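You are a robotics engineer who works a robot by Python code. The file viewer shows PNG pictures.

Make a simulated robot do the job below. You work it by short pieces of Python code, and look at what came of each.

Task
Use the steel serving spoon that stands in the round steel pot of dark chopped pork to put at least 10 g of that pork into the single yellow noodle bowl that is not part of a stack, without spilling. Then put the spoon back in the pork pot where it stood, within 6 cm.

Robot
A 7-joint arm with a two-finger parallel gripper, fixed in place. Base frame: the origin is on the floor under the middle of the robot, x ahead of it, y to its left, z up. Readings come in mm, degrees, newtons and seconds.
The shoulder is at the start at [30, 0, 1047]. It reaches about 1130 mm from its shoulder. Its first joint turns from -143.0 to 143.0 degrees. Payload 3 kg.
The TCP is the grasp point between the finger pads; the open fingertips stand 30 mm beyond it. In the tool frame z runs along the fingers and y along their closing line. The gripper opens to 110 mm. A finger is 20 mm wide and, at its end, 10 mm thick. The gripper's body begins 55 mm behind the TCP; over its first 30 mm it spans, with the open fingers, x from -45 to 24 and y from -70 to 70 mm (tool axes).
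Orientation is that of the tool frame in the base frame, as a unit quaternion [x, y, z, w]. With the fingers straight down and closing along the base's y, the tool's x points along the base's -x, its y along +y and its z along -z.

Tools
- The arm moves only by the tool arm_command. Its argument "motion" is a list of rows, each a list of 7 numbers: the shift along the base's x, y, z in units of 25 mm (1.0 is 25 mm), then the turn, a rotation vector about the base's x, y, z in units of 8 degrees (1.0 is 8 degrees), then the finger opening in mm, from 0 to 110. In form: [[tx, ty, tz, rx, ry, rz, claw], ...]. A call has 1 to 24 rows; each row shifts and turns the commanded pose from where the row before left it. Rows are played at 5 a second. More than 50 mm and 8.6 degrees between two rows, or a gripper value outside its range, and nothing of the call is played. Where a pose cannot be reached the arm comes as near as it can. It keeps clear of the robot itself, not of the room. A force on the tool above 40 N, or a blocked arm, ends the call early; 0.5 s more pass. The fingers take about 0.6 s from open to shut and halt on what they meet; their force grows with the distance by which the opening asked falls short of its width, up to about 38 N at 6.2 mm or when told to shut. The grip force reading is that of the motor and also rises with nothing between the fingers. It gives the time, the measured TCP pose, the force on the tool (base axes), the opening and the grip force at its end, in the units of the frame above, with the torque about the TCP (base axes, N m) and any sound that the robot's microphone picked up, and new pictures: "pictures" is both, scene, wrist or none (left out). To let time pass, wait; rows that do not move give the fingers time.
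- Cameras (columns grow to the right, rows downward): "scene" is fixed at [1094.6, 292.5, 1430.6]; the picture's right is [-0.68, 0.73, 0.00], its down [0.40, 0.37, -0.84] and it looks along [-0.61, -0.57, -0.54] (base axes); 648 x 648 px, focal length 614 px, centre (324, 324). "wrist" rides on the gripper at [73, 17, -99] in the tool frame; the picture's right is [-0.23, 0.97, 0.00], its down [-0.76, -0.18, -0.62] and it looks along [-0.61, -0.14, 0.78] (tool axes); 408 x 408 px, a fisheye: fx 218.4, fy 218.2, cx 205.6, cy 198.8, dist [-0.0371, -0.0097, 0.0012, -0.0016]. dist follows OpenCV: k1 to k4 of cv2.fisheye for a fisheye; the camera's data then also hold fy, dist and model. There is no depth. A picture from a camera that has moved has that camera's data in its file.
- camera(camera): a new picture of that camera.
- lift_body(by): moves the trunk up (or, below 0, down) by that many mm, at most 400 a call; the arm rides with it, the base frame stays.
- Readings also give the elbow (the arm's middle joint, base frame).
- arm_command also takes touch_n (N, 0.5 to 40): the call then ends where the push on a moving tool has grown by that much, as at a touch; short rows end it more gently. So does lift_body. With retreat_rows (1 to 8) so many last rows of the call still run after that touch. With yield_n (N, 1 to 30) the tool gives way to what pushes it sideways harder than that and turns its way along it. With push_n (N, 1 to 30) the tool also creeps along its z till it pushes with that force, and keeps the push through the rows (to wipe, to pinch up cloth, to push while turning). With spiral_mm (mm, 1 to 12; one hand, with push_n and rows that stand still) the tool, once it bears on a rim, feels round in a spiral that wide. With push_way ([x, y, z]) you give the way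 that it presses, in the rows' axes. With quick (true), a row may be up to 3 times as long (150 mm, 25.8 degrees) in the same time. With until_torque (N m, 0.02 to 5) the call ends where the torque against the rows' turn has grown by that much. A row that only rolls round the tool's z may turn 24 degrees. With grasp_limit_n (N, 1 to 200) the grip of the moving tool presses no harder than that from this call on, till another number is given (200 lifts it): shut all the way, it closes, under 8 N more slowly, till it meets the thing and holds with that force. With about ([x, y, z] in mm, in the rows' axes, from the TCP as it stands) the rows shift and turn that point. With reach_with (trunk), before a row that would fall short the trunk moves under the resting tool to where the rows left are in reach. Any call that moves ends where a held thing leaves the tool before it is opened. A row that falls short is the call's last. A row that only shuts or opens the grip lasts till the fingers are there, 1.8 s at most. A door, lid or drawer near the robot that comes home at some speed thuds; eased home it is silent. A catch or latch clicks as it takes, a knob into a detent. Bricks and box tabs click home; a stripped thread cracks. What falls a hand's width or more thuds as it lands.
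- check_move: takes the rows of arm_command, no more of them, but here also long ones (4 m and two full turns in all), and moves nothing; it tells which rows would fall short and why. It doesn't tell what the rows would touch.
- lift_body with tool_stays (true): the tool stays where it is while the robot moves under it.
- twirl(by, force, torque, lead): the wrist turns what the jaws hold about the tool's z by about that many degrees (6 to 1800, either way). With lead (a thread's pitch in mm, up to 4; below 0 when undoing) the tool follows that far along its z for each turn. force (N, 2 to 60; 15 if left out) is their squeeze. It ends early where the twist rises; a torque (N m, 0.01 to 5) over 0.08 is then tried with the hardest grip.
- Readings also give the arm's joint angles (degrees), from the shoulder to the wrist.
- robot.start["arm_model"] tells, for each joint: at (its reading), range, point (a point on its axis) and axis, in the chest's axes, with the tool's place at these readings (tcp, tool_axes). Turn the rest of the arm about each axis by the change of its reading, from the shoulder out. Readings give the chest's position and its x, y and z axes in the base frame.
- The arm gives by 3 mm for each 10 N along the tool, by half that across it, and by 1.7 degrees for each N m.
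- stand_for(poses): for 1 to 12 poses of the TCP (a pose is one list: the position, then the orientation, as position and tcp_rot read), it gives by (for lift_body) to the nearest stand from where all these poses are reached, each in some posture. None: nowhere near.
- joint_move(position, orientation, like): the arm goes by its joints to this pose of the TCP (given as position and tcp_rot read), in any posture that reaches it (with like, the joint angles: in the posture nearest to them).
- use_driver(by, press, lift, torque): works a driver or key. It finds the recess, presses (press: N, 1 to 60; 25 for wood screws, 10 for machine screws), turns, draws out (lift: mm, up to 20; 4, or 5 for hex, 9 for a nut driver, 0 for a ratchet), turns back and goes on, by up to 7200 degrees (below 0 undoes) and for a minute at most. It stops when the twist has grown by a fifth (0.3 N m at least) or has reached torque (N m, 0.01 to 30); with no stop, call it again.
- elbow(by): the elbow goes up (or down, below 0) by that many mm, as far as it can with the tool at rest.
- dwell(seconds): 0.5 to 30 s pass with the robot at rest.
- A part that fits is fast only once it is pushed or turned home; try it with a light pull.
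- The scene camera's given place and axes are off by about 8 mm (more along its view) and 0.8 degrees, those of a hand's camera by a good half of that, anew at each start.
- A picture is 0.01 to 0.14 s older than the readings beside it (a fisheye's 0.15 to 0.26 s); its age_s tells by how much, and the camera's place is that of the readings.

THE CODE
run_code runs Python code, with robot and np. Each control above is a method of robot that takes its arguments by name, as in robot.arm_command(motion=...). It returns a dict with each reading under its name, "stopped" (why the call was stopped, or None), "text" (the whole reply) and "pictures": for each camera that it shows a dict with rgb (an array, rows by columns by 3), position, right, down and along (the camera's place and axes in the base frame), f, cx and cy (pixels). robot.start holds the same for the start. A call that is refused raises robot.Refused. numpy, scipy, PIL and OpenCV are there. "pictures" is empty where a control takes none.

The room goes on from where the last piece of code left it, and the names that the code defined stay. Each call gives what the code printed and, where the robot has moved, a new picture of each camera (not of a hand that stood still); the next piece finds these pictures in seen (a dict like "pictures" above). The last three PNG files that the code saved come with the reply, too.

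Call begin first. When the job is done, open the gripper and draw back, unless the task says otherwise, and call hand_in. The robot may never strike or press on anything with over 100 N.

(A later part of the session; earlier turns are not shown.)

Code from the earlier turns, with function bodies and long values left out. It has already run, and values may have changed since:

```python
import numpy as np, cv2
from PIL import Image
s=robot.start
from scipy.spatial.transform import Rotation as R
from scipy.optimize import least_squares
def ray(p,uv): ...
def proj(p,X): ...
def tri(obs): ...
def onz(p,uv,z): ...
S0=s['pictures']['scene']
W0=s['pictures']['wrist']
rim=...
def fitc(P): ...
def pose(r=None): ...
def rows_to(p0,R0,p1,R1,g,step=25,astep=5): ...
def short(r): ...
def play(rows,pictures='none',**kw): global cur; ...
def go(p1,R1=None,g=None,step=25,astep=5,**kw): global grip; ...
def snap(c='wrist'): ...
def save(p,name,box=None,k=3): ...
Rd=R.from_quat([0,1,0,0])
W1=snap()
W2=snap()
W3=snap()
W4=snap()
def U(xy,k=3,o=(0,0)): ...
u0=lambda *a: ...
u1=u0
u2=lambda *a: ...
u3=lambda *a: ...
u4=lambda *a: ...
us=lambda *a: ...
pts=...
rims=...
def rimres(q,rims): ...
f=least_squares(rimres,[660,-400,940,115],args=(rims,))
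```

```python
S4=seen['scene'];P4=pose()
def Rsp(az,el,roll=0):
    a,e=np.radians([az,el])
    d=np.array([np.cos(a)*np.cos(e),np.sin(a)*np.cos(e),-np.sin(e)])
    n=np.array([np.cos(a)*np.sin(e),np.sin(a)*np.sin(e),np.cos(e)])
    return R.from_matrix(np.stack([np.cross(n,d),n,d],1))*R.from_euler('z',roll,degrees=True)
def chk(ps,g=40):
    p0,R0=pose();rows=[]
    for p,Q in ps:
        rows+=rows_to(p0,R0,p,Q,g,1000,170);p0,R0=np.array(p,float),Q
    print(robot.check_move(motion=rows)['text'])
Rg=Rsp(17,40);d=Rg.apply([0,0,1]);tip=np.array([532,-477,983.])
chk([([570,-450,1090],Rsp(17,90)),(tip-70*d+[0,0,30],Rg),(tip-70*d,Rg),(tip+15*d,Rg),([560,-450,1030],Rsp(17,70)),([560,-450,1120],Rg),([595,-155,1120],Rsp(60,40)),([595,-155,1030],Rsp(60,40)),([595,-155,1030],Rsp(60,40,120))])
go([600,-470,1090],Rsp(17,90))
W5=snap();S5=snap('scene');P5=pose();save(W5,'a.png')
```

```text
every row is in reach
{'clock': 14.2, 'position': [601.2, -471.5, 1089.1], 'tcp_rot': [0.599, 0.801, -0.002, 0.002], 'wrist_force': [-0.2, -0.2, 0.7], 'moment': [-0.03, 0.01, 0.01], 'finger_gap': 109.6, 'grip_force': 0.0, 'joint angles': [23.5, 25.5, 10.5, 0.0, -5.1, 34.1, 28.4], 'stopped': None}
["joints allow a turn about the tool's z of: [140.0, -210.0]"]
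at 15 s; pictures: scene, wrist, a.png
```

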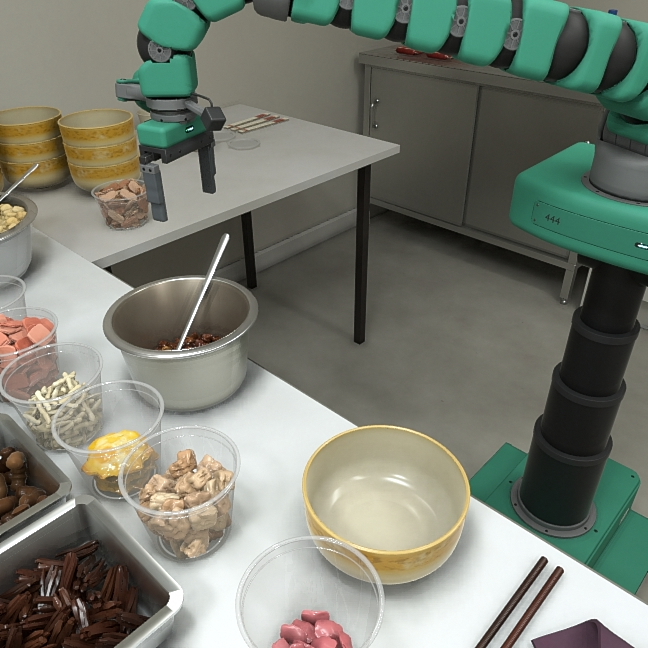

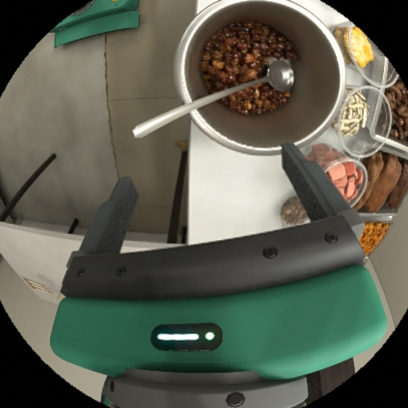

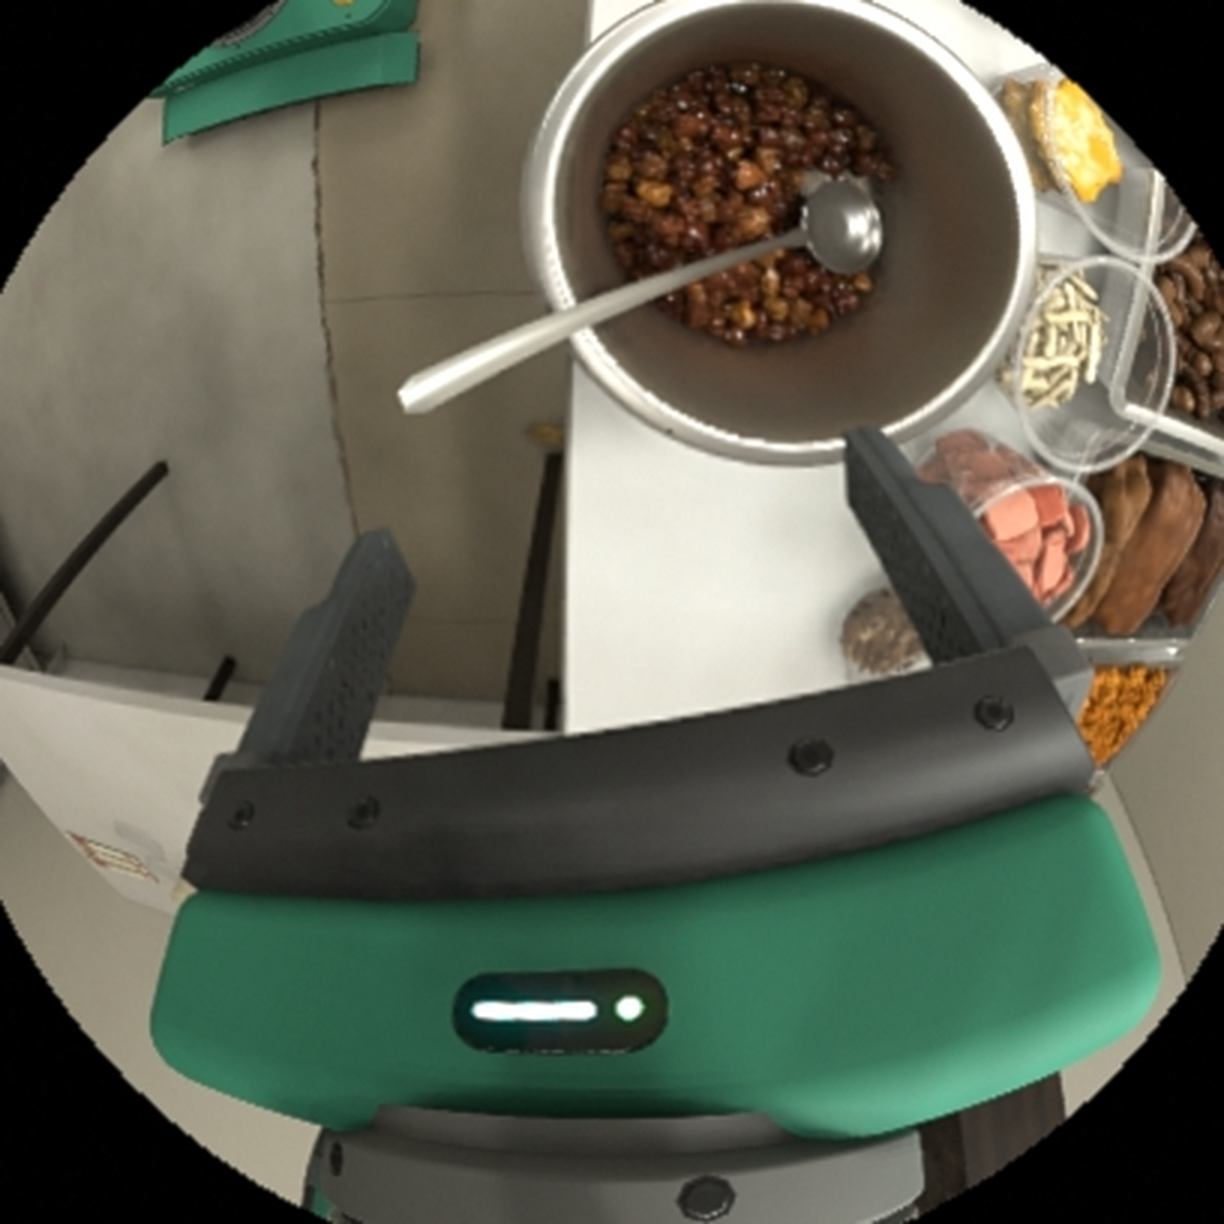

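```python
go([510,-490,1075],Rsp(17,70))
W6=snap();save(W6,'a.png',(60,0,360,300),4)
go(tip-70*d+[0,0,20],Rg,g=60)
go(tip-70*d,Rg)
W7=snap();S7=snap('scene');P7=pose();save(W7,'b.png',(60,0,360,300),4);save(S7,'c.png',(140,110,350,320),5)
```

```text
{'clock': 16.6, 'position': [510.2, -491.7, 1074.2], 'tcp_rot': [0.586, 0.792, 0.139, 0.101], 'wrist_force': [-0.6, 0.2, 0.1], 'moment': [-0.03, 0.01, 0.0], 'finger_gap': 109.6, 'grip_force': 0.1, 'joint angles': [26.1, 17.7, 20.3, 11.7, -3.7, 22.9, 12.7], 'stopped': None}
["joints allow a turn about the tool's z of: [160.0, -180.0]"]
{'clock': 18.9, 'position': [479.8, -489.6, 1049.7], 'tcp_rot': [0.536, 0.73, 0.34, 0.256], 'wrist_force': [-0.2, -0.5, 0.4], 'moment': [0.02, -0.02, 0.01], 'finger_gap': 59.4, 'grip_force': 0.1, 'joint angles': [31.8, 17.1, 29.3, 15.4, 20.0, 20.4, -20.0], 'stopped': None}
["joints allow a turn about the tool's z of: [200.0, -150.0]"]
{'clock': 19.6, 'position': [480.1, -494.0, 1029.9], 'tcp_rot': [0.539, 0.729, 0.34, 0.25], 'wrist_force': [0.3, 0.4, -0.5], 'moment': [0.01, 0.02, -0.01], 'finger_gap': 59.4, 'grip_force': 0.3, 'joint angles': [30.3, 18.3, 29.9, 14.6, 21.7, 21.0, -21.3], 'stopped': None}
["joints allow a turn about the tool's z of: [200.0, -150.0]"]
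at 21 s; pictures: scene, wrist, a.png, b.png, c.png
```

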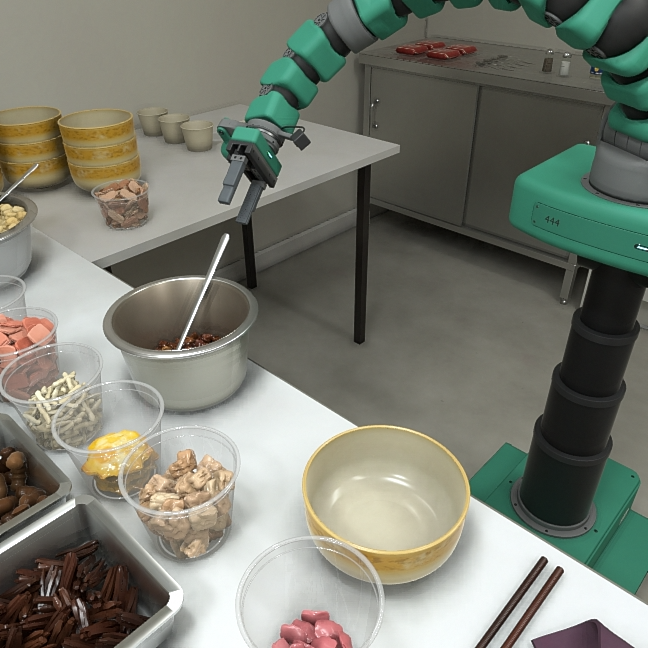

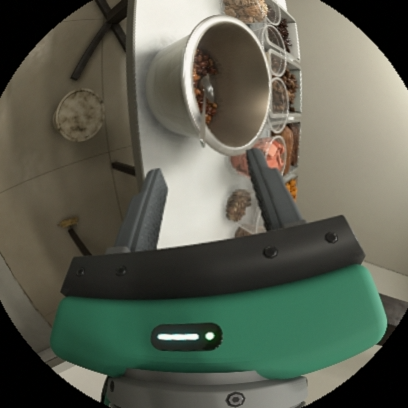

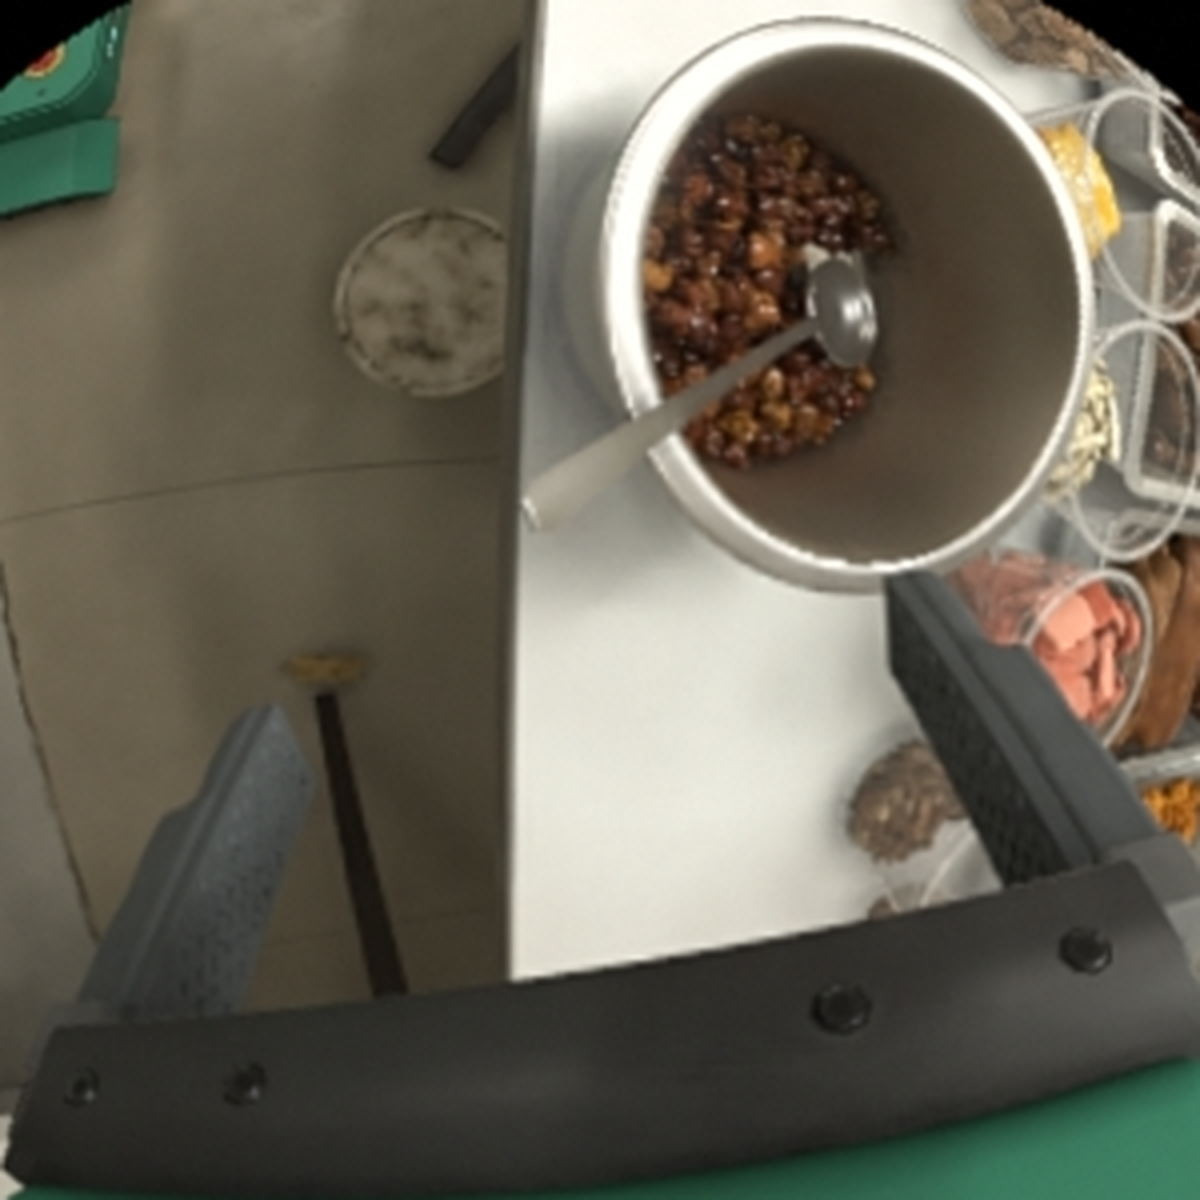

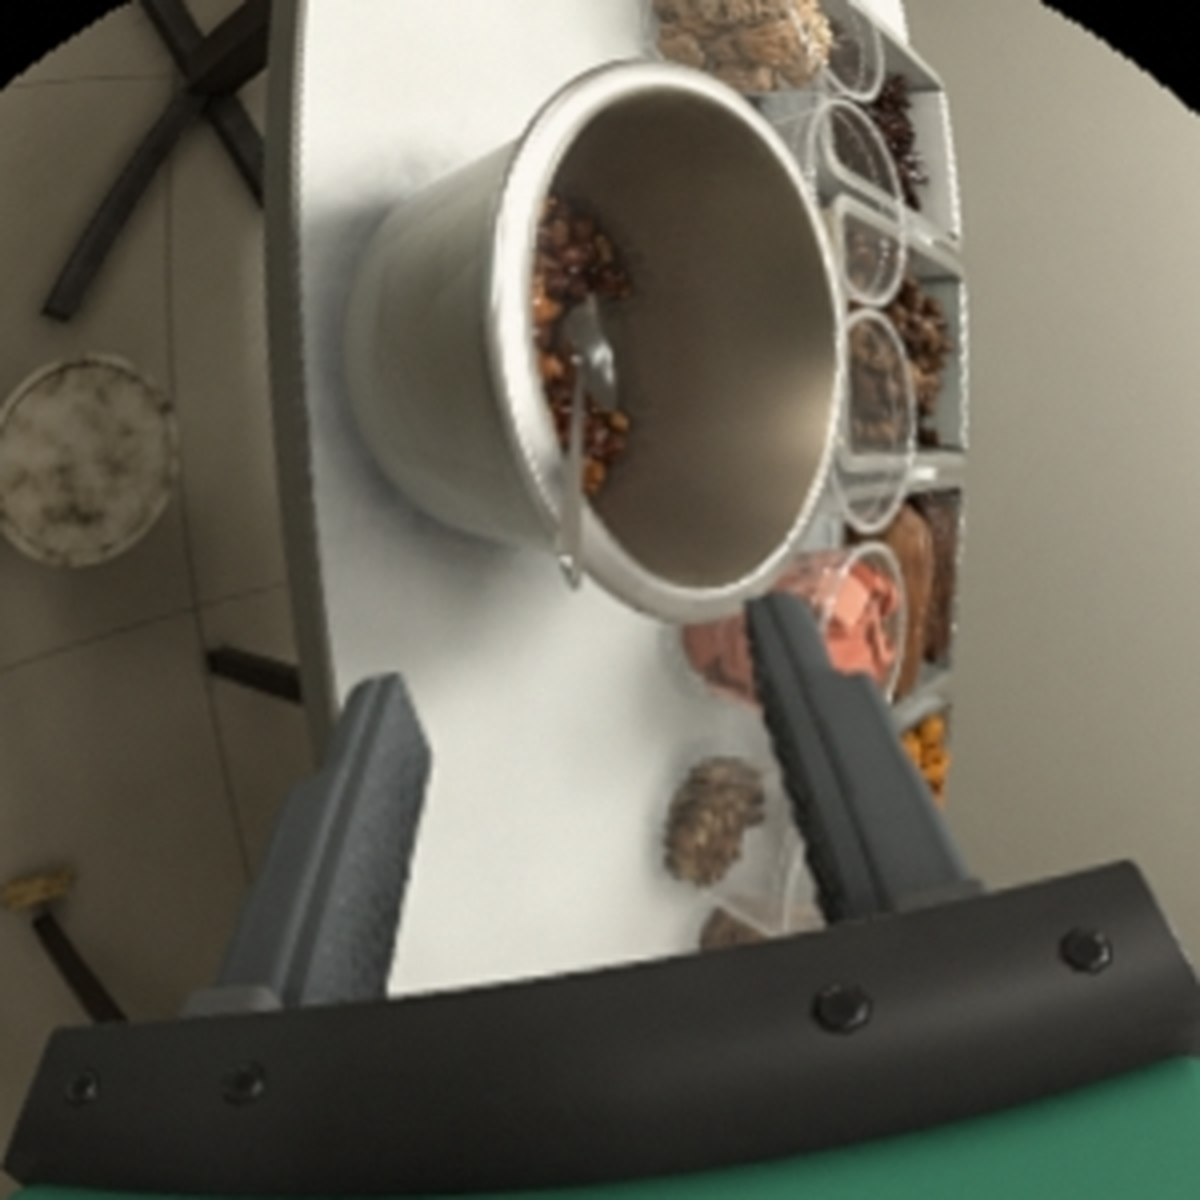

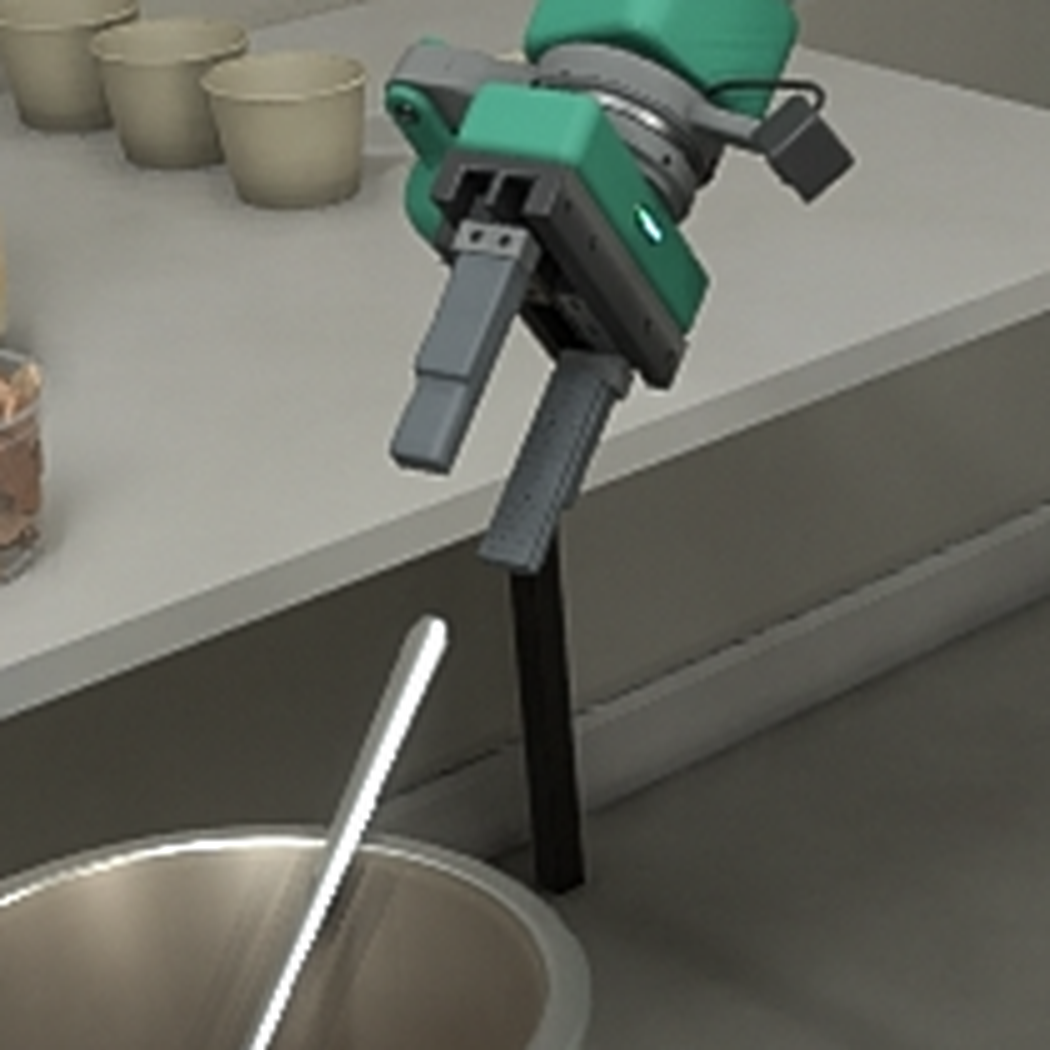

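```python
def tile(items,name,k=6,sz=100):
    ims=[np.array(Image.fromarray(p['rgb']).crop((x,y,x+sz,y+sz)).resize((sz*k,sz*k),Image.LANCZOS)) for p,x,y in items]
    if len(ims)==4: im=np.vstack([np.hstack(ims[:2]),np.hstack(ims[2:])])
    else: im=np.hstack(ims)
    Image.fromarray(im).save(name)
tile([(S0,345,160),(S4,155,130),(S5,135,140),(S7,190,160)],'a.png')
tile([(W2,150,110),(W5,235,25),(W6,220,30),(W7,160,60)],'b.png')
```

```text
at 21 s; pictures: a.png, b.png
```

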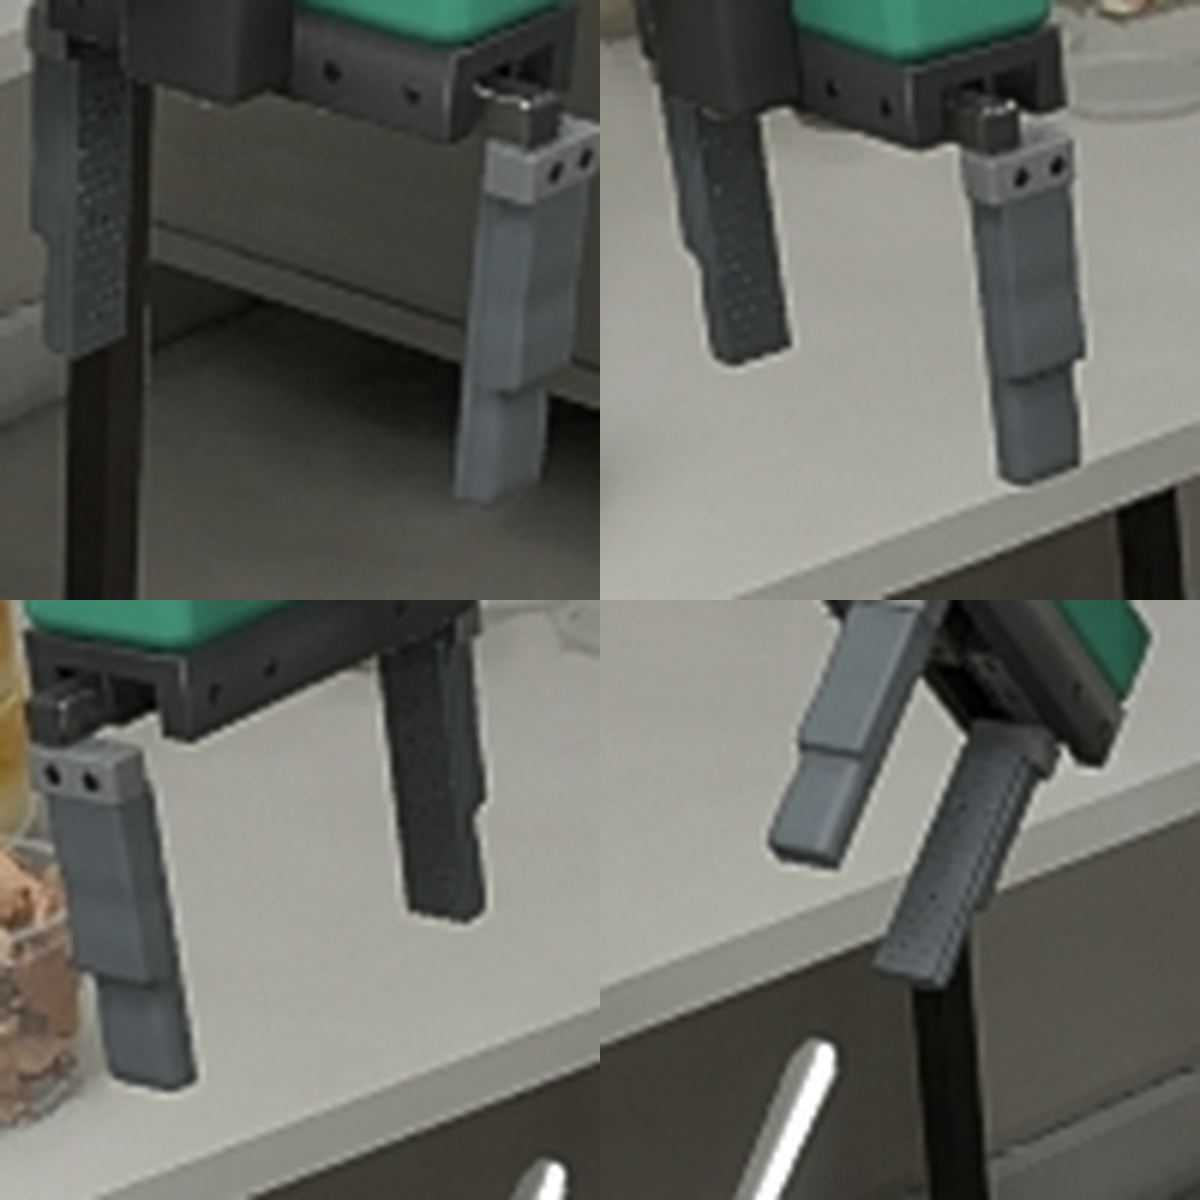

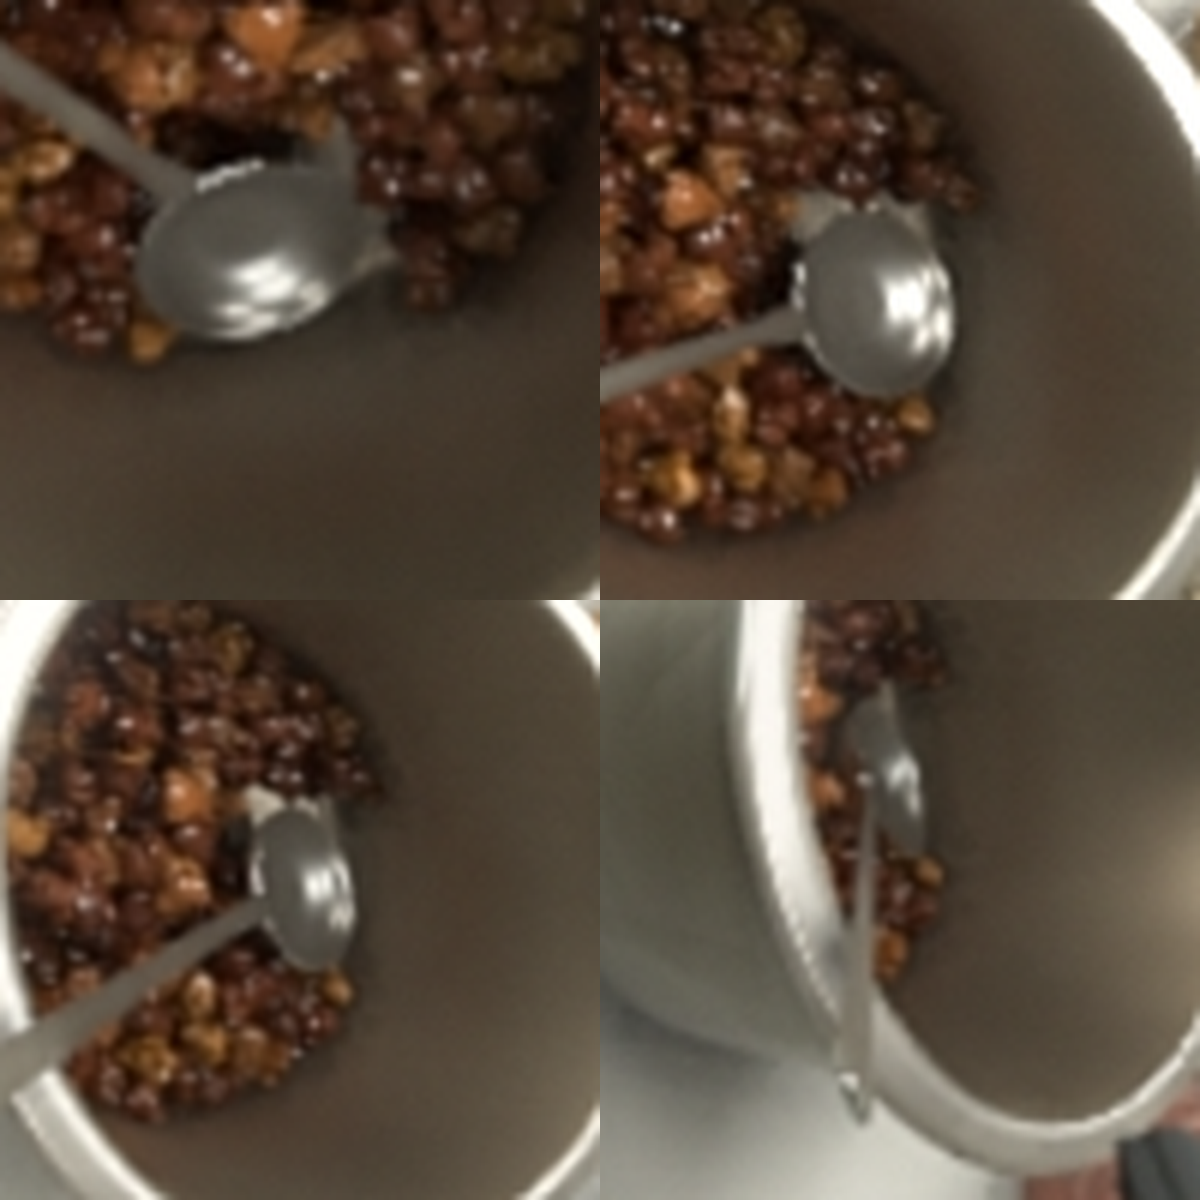

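```python
u5=u1;u6=lambda *a:U(a,4,(60,0));u7=u6
def ut(i,o,x,y): return U((x-600*(i%2),y-600*(i//2)),6,o)
pts['tip']+=[(W5,u5(402,400)),(W6,u6(530,514)),(W7,u7(569,574)),(S0,us(736,117))]
pts['A']+=[(W5,u5(653,193)),(W6,u6(657,277))]
pts['B']+=[(W5,u5(751,175)),(W6,u6(766,249))]
pts['C']+=[(W5,u5(863,283)),(W6,u6(864,380)),(W7,u7(619,421))]
pts['neck']+=[(W5,ut(1,(235,25),800,322)),(W6,ut(2,(220,30),262,910))]
pts['foot']+=[(W6,u6(325,667)),(W7,u7(36,890))]
rims+=[(W5,[u5(*a) for a in [(521,200),(535,120),(600,35),(900,25),(1000,115),(1038,230),(1010,335),(920,440),(800,466),(680,440),(590,370),(540,290)]]),
(W6,[u6(*a) for a in [(600,260),(615,165),(700,55),(820,16),(960,55),(1060,170),(1095,300),(1060,460),(960,565),(840,592),(720,550),(655,465),(612,360)]]),
(W7,[u7(*a) for a in [(488,300),(500,190),(550,100),(640,58),(740,95),(815,200),(846,350),(820,510),(760,595),(680,622),(600,590),(520,470)]]),
(S0,list(rim))]
P0=pose(s)
fs=[(S0,P0,(0,59.8,30),ut(0,(345,160),497,492)),(S0,P0,(0,-59.8,30),ut(0,(345,160),85,343)),
(S4,P4,(0,59.8,30),ut(1,(155,130),1038,472)),(S4,P4,(0,-59.8,30),ut(1,(155,130),752,352)),
(S5,P5,(0,59.8,30),ut(2,(135,140),150,1078)),(S5,P5,(0,-59.8,30),ut(2,(135,140),446,911)),
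(S7,P7,(0,34.7,30),ut(3,(190,160),805,856)),(S7,P7,(0,-34.7,30),ut(3,(190,160),910,976)),
(W7,P7,(10,-29.7,30),u7(402,673)),(W7,P7,(-10,-29.7,30),u7(433,750)),(W7,P7,(10,29.7,30),u7(747,601)),
(W5,P5,(10,-54.8,30),u5(388,529)),(W5,P5,(-10,-54.8,30),u5(416,580)),(W5,P5,(10,54.8,30),u5(845,433)),(W5,P5,(-10,54.8,30),u5(848,503))]
def cor(p,c):
    c=c[:6] if p.get('model')=='fisheye' else c[6:12]
    A=np.stack([p['right'],p['down'],p['along']],1)
    q=dict(p);B=A@R.from_rotvec(c[3:6],degrees=True).as_matrix()
    q['position']=p['position']+A@c[:3];q['right'],q['down'],q['along']=B.T
    return q
names=list(pts)
def res(x):
    c=x[:12];X=x[12:12+3*len(names)].reshape(-1,3);q=x[-4:]
    out=list(c/np.array([4,4,4,.5,.5,.5,8,8,12,.8,.8,.8]))
    for n,Xi in zip(names,X):
        for p,uv in pts[n]: out+=list((proj(cor(p,c),Xi)[0]-uv)/0.8)
    for p,(t,Q),l,uv in fs: out+=list((proj(cor(p,c),t+Q.apply(l))[0]-uv)/1.0)
    out+=list(rimres(q,[(cor(p,c),u) for p,u in rims])/2.5)
    return np.array(out)
x0=np.concatenate([np.zeros(12)]+[tri(pts[n])[0] for n in names]+[[676,-410,927,111]])
f=least_squares(res,x0,loss='soft_l1');CAL=f.x[:12];print(CAL);PT=dict(zip(names,f.x[12:-4].reshape(-1,3)));print(PT);POT=f.x[-4:];print(POT,f.fun.std())
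C=lambda p:cor(p,CAL)
for p,(t,Q),l,uv in fs: print(proj(C(p),t+Q.apply(l))[0]-uv,end=' ')
v=PT['neck']-PT['tip'];print(np.linalg.norm(v),np.degrees(np.arctan2(v[1],v[0])),np.degrees(np.arctan2(-v[2],np.hypot(*v[:2]))))
heads=[(W2,[ut(0,(150,110),*a) for a in [(135,270),(150,222),(200,182),(260,162),(320,170),(365,200),(372,240),(340,290),(290,328),(220,340),(160,320)]]),
(W5,[ut(1,(235,25),*a) for a in [(793,280),(805,238),(850,208),(900,215),(940,260),(956,310),(940,370),(890,397),(840,380),(803,330)]]),
(W6,[ut(2,(220,30),*a) for a in [(250,880),(255,835),(285,806),(320,820),(346,865),(357,915),(345,958),(315,969),(280,945)]])]
def hres(q):
    Q=Rsp(q[3],q[4],q[5]);n=Q.apply([0,1,0]);out=[]
    for p,uvs in heads:
        for uv in uvs:
            o,dd=ray(C(p),uv);X=o+dd*((q[:3]-o)@n)/(dd@n);l=Q.inv().apply(X-q[:3])
            out.append((np.hypot(l[0]/q[6],l[2]/q[7])-1)*25)
    out.append((q[3]-17)/3)
    return np.array(out)
h=least_squares(hres,[725,-420,825,17,15,0,25,25]);print(h.x,h.fun.std())
```

```text
[ 0.78 -1.75 -3.9  -0.21  0.11  0.16 -1.94 -4.76 15.93 -1.05 -0.74  0.1 ]
{'tip': array([ 528.64, -475.49,  984.27]), 'A': array([ 617.8 , -409.4 ,  844.19]), 'B': array([ 663.78, -393.18,  851.63]), 'C': array([ 743.82, -447.27,  823.29]), 'neck': array([ 700.14, -423.51,  836.44]), 'foot': array([ 518.32, -943.23,   11.71])}
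[ 675.12 -409.07  927.87  113.19] 0.7767932202920117
[0.33 1.05] [0.64 0.61] [ 0.29 -0.62] [-0.05 -0.8 ] [-0.43  0.04] [-0.36 -0.65] [-0.46 -0.84] [-0.05 -1.01] [ 0.46 -1.9 ] [1.58 1.13] [-1.75 -1.57] [ 0.11 -0.67] [0.95 3.03] [-1.55  0.65] [-1.3   1.81] 232.31096730791475 16.861546858501796 39.521701057943545
[ 728.58 -413.96  819.36   17.45   26.25   -8.67   29.45   32.35] 0.86997189966796
at 21 s; pictures: none, as the robot has not moved
```

```python
Rg=Rsp(16.9,39.5,-8);d=Rg.apply([0,0,1]);tip=PT['tip']-1.0*Rg.apply([0,1,0])
go(tip-45*d,Rg,g=34,step=12)
go(tip-15*d,Rg,step=8,touch_n=4)
W8=snap();S8=snap('scene');P8=pose()
def overlay(p,Xs,name,box,k,col=(0,255,0)):
    im=np.array(Image.fromarray(p['rgb']).crop(box).resize((int((box[2]-box[0])*k),int((box[3]-box[1])*k)),Image.LANCZOS))
    for uv in proj(C(p),np.array(Xs)):
        q=(uv-np.array(box[:2])+0.5)*k-0.5
        cv2.circle(im,(int(round(q[0])),int(round(q[1]))),3,col,-1)
    Image.fromarray(im).save(name)
t,Q=pose()
ax=[t+Q.apply([0,0,z]) for z in (0,15,30,60,100,150,200,247)]
overlay(W8,ax,'a.png',(130,60,290,220),7);overlay(S8,ax,'b.png',(150,170,290,360),6)
print(Q.inv().apply(tip-t),Q.inv().apply(PT['neck']-t))
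```

```text
{'clock': 21.7, 'position': [494.0, -484.1, 1010.4], 'tcp_rot': [0.487, 0.762, 0.323, 0.278], 'wrist_force': [-0.2, 0.7, -0.3], 'moment': [-0.02, 0.0, 0.0], 'finger_gap': 33.6, 'grip_force': 0.0, 'joint angles': [30.8, 19.1, 28.9, 15.4, 26.6, 19.7, -32.9], 'stopped': None}
["joints allow a turn about the tool's z of: [210.0, -140.0]"]
{'clock': 23.2, 'position': [519.2, -479.8, 993.7], 'tcp_rot': [0.487, 0.762, 0.323, 0.278], 'wrist_force': [-0.5, 0.0, -0.5], 'moment': [-0.03, 0.02, 0.0], 'finger_gap': 33.6, 'grip_force': 0.0, 'joint angles': [27.7, 20.3, 28.8, 14.6, 30.5, 19.7, -33.4], 'stopped': None}
["joints allow a turn about the tool's z of: [210.0, -140.0]"]
[ 1.51 -1.52 13.93] [  2.    -0.39 246.24]
at 24 s; pictures: scene, wrist, a.png, b.png
```

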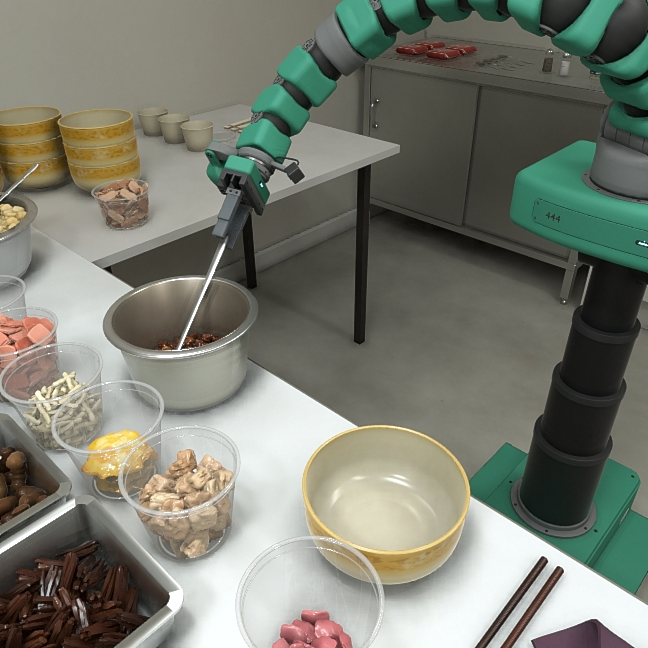

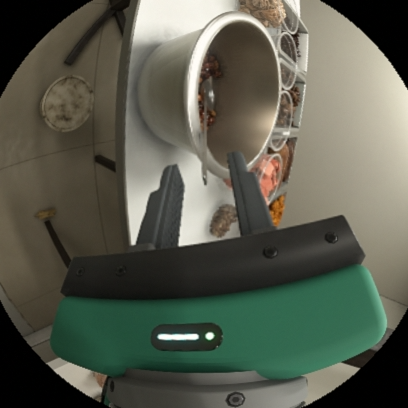

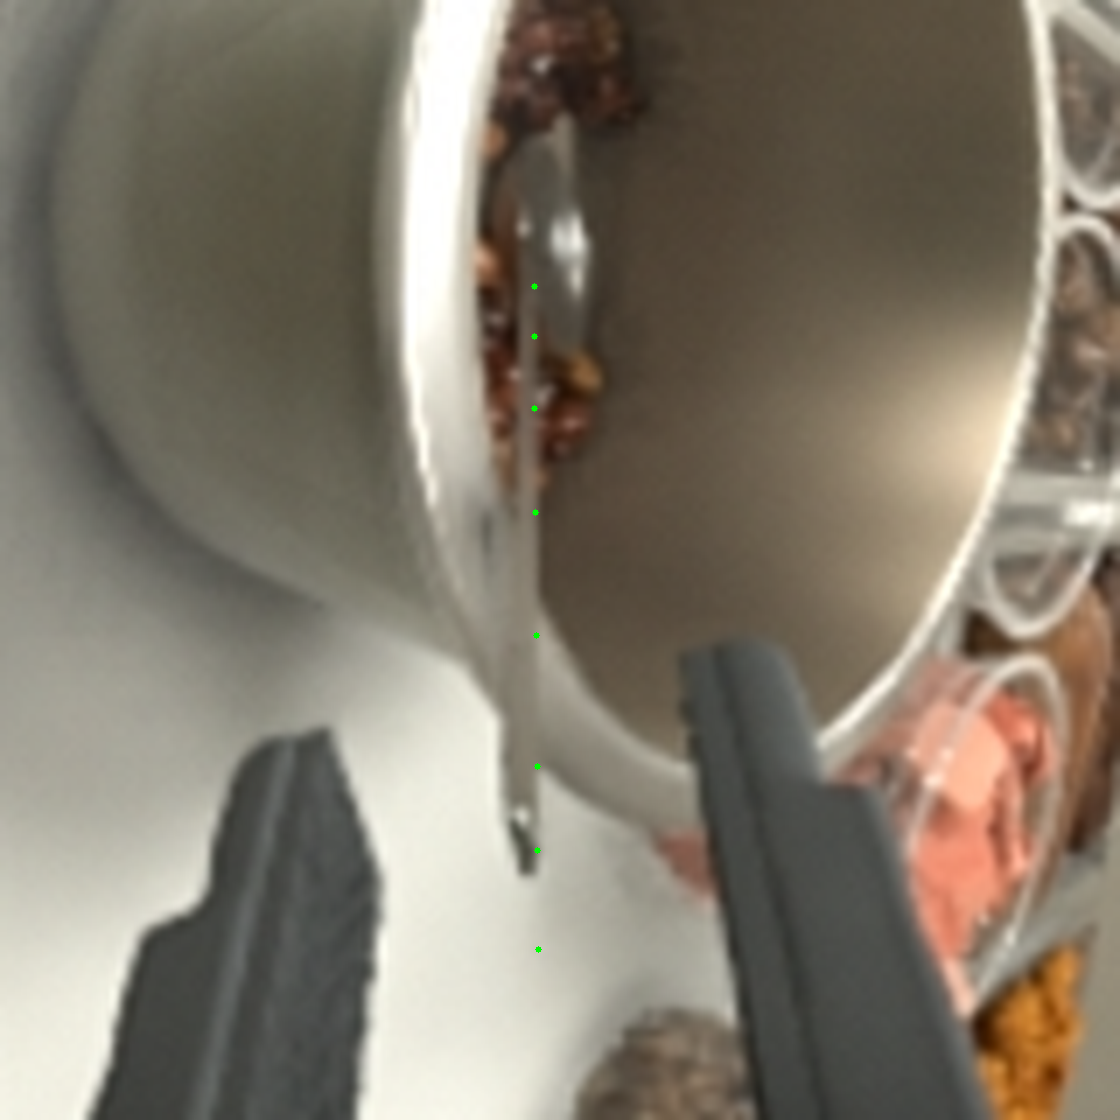

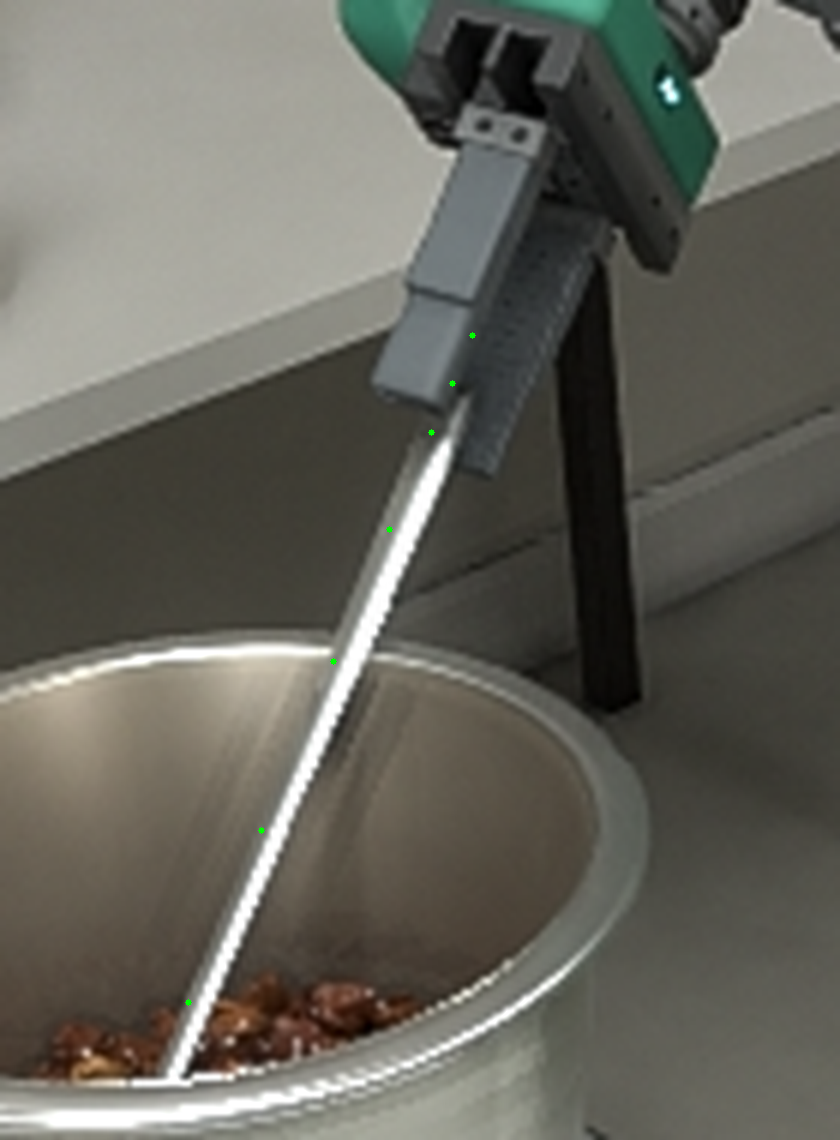

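```python
tg=tip+18*d+Rg.apply([0.5,-0.5,0])
go(tg,Rg,step=8,touch_n=4)
t,Q=pose();print(Q.inv().apply(tg-t))
if np.linalg.norm(tg-t)>1.2: go(tg,Rg,step=8,touch_n=4)
t,Q=pose();print(Q.inv().apply(tg-t))
r=robot.dwell(seconds=5);print(r['text'])
play([[0,0,0,0,0,0,g] for g in (28,22,16,12,9,6,3,0,0,0,0)]);grip=0
PG=pose()
W9=snap();S9=snap('scene');save(W9,'a.png',(130,60,290,220),7);save(S9,'b.png',(150,170,290,360),6)
```

```text
{'clock': 26.0, 'position': [537.8, -472.5, 970.4], 'tcp_rot': [0.485, 0.763, 0.327, 0.275], 'wrist_force': [-0.9, -0.6, -0.8], 'moment': [0.04, 0.0, -0.01], 'finger_gap': 33.6, 'grip_force': 0.1, 'joint angles': [24.8, 21.8, 28.8, 13.8, 34.9, 20.1, -34.7], 'stopped': None}
["joints allow a turn about the tool's z of: [210.0, -140.0]"]
[-0.34  3.    1.75]
{'clock': 26.9, 'position': [544.2, -471.2, 972.7], 'tcp_rot': [0.488, 0.761, 0.325, 0.277], 'wrist_force': [0.5, -0.7, 0.6], 'moment': [-0.02, 0.0, 0.01], 'finger_gap': 33.6, 'grip_force': 0.0, 'joint angles': [24.6, 21.8, 28.7, 13.9, 35.2, 19.8, -34.2], 'stopped': None}
["joints allow a turn about the tool's z of: [210.0, -140.0]"]
[ 1.09 -2.76 -1.81]
clock: 31.9
position: [544.2, -471.1, 972.7]
tcp_rot: [0.488, 0.761, 0.325, 0.277]
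wrist_force: [-0.7, -0.6, -0.2]
mean force: [0.0, 0.05, -0.08]
moment: [0.02, 0.0, 0.01]
finger_gap: 33.6
grip_force: 0.0
joint angles: [24.6, 21.8, 28.7, 13.9, 35.2, 19.8, -34.2]
elbow: [261.6, -383.7, 1286.5]
trunk travel left (down, up): [-429.0, 61.0]
chest position: [0.4, -0.7, 1138.8]
chest axes: [[1.0, 0.0, -0.0005], [0.0, 1.0, 0.0001], [0.0005, -0.0001, 1.0]]
{'clock': 34.7, 'position': [543.6, -470.8, 973.1], 'tcp_rot': [0.488, 0.76, 0.326, 0.279], 'wrist_force': [0.3, 1.1, 0.9], 'moment': [0.03, -0.09, 0.02], 'finger_gap': 2.4, 'grip_force': 38.7, 'joint angles': [24.5, 21.8, 28.8, 13.8, 35.3, 19.8, -34.5], 'stopped': None}
['mean force: [0.0, 0.06, 0.0]', "joints allow a turn about the tool's z of: [210.0, -140.0]"]
at 36 s; pictures: scene, wrist, a.png, b.png
```

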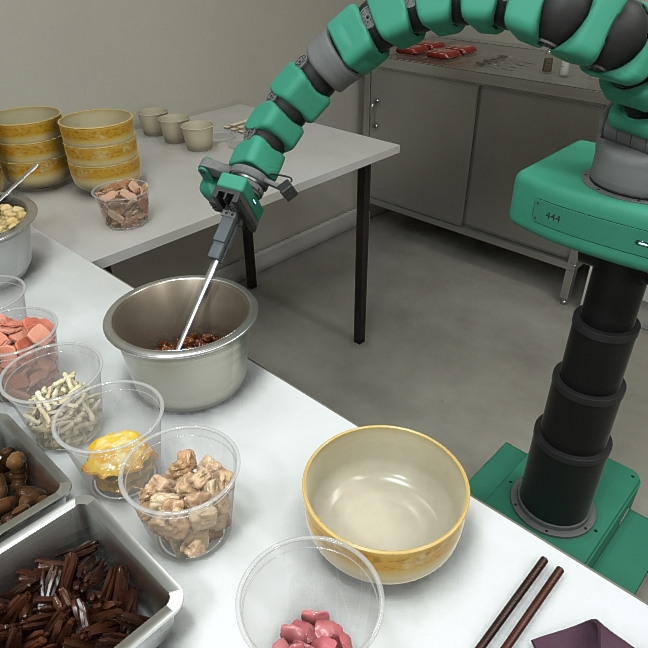

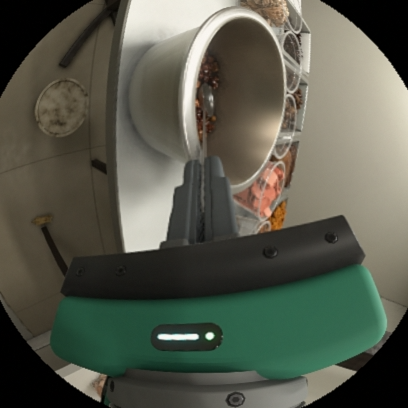

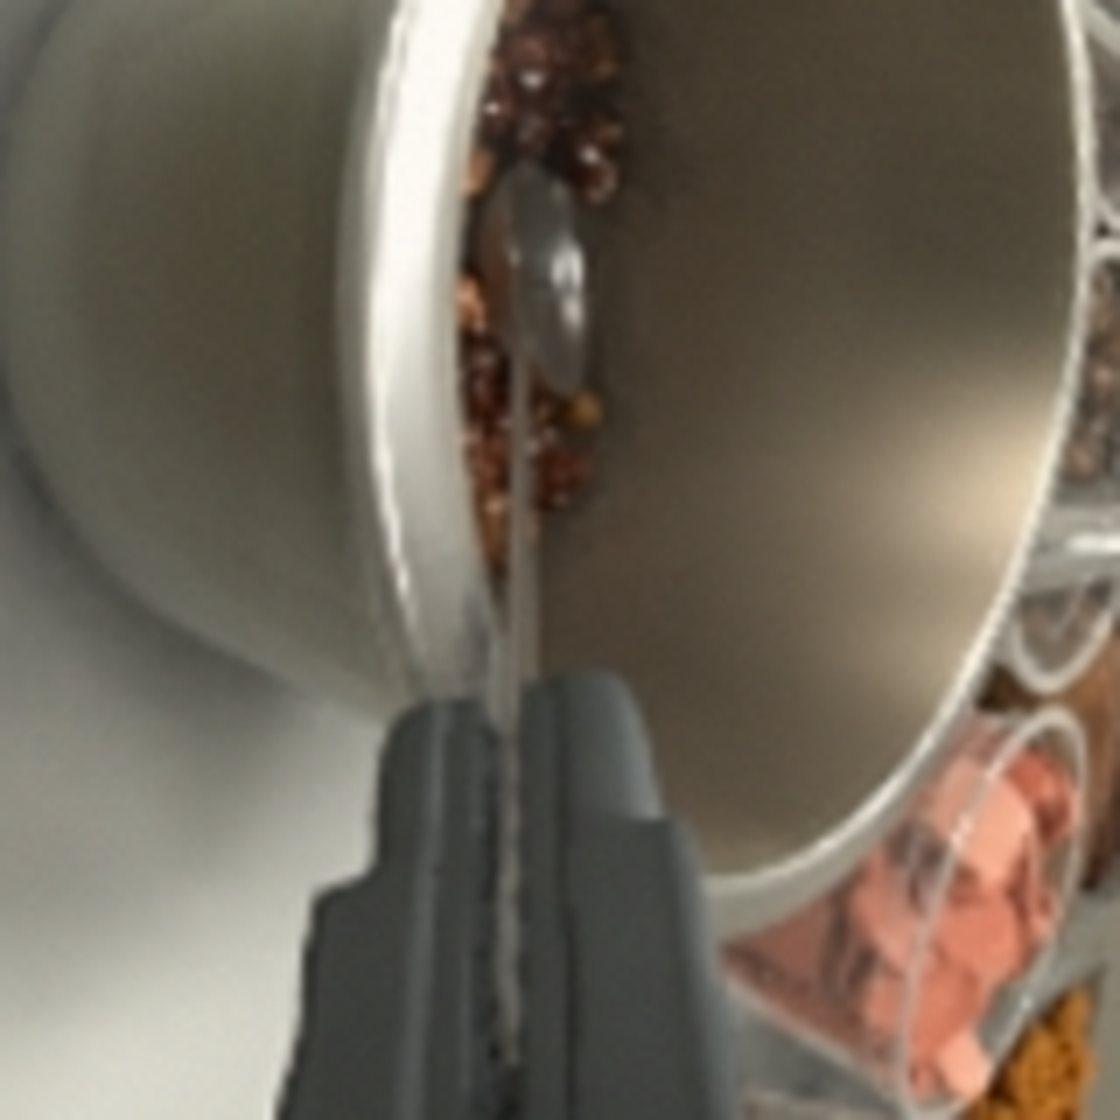

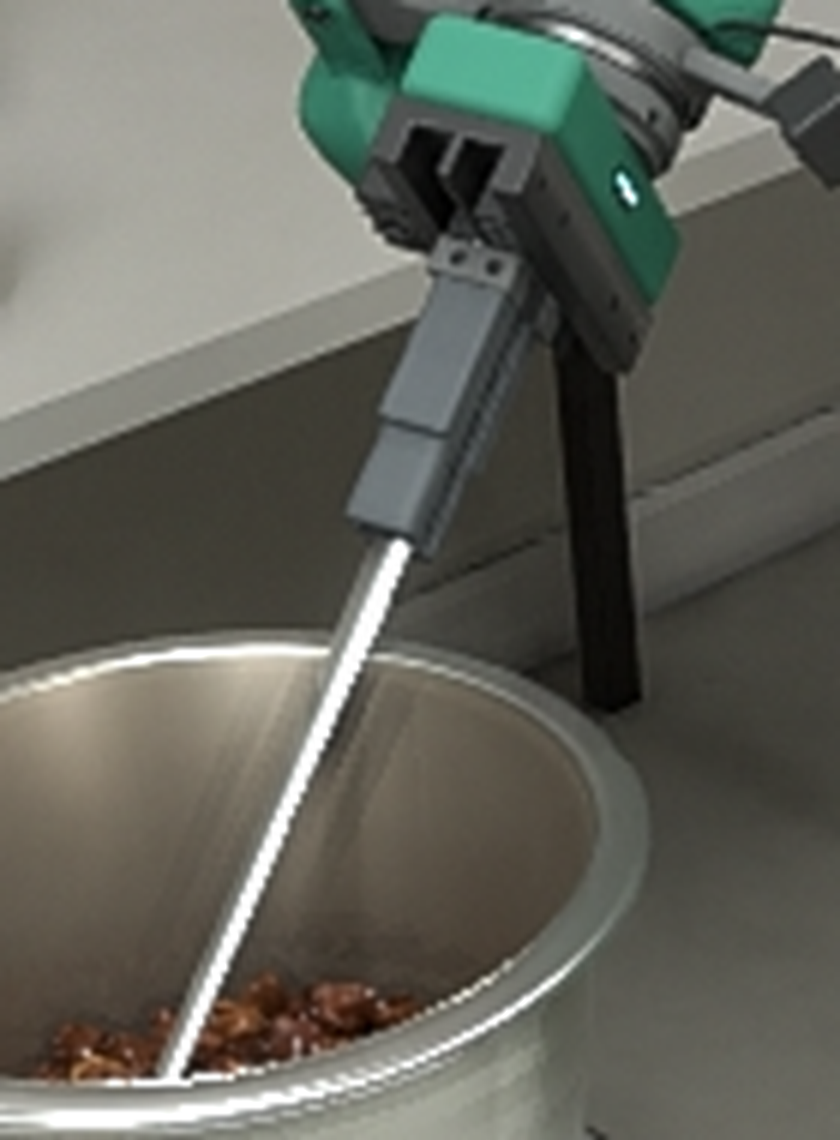

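```python
cmd=[PG[0].copy(),PG[1]]
def path(ps,step=25,astep=5,**kw):
    p0,R0=cmd;rows=[]
    for p,Q in ps:
        rows+=rows_to(p0,R0,p,Q,grip,step,astep);p0,R0=np.array(p,float),Q
    r=play(rows,**kw)
    if r['stopped']: cmd[:]=pose()
    else: cmd[:]=[p0,R0]
    t,Q=pose();print('err',t-cmd[0],(Q*cmd[1].inv()).as_rotvec(degrees=True))
    return r
path([(PG[0]+[0,0,30],PG[1])],step=6)
path([(PG[0]+[0,0,170],Rsp(17,39.5))],step=15)
r=robot.dwell(seconds=20);print(r['mean force'],r['moment'])
W10=snap();S10=snap('scene');P10=pose();save(W10,'a.png',(150,50,270,170),8);save(S10,'b.png',(110,140,260,330),6)
```

```text
{'clock': 40.5, 'position': [541.9, -472.0, 1003.5], 'tcp_rot': [0.489, 0.762, 0.323, 0.277], 'wrist_force': [1.0, 1.1, -0.7], 'moment': [-0.05, 0.08, -0.01], 'finger_gap': 2.0, 'grip_force': 37.5, 'joint angles': [26.4, 20.3, 27.8, 14.5, 31.8, 19.4, -31.2], 'stopped': None}
["joints allow a turn about the tool's z of: [210.0, -140.0]"]
err [-1.7 -1.2  0.4] [-0.19  0.44  0.  ]
{'clock': 43.0, 'position': [541.7, -469.8, 1141.2], 'tcp_rot': [0.537, 0.73, 0.34, 0.252], 'wrist_force': [0.0, 0.0, -1.5], 'moment': [-0.01, 0.06, 0.0], 'finger_gap': 2.0, 'grip_force': 37.6, 'joint angles': [33.5, 15.7, 21.9, 15.4, 25.3, 20.4, -8.9], 'stopped': None}
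["joints allow a turn about the tool's z of: [190.0, -170.0]"]
err [-1.9  1.  -1.9] [-0.28  0.37  0.25]
[0.04, 0.06, -0.54] [-0.05, 0.11, 0.01]
at 64 s; pictures: scene, wrist, a.png, b.png
```

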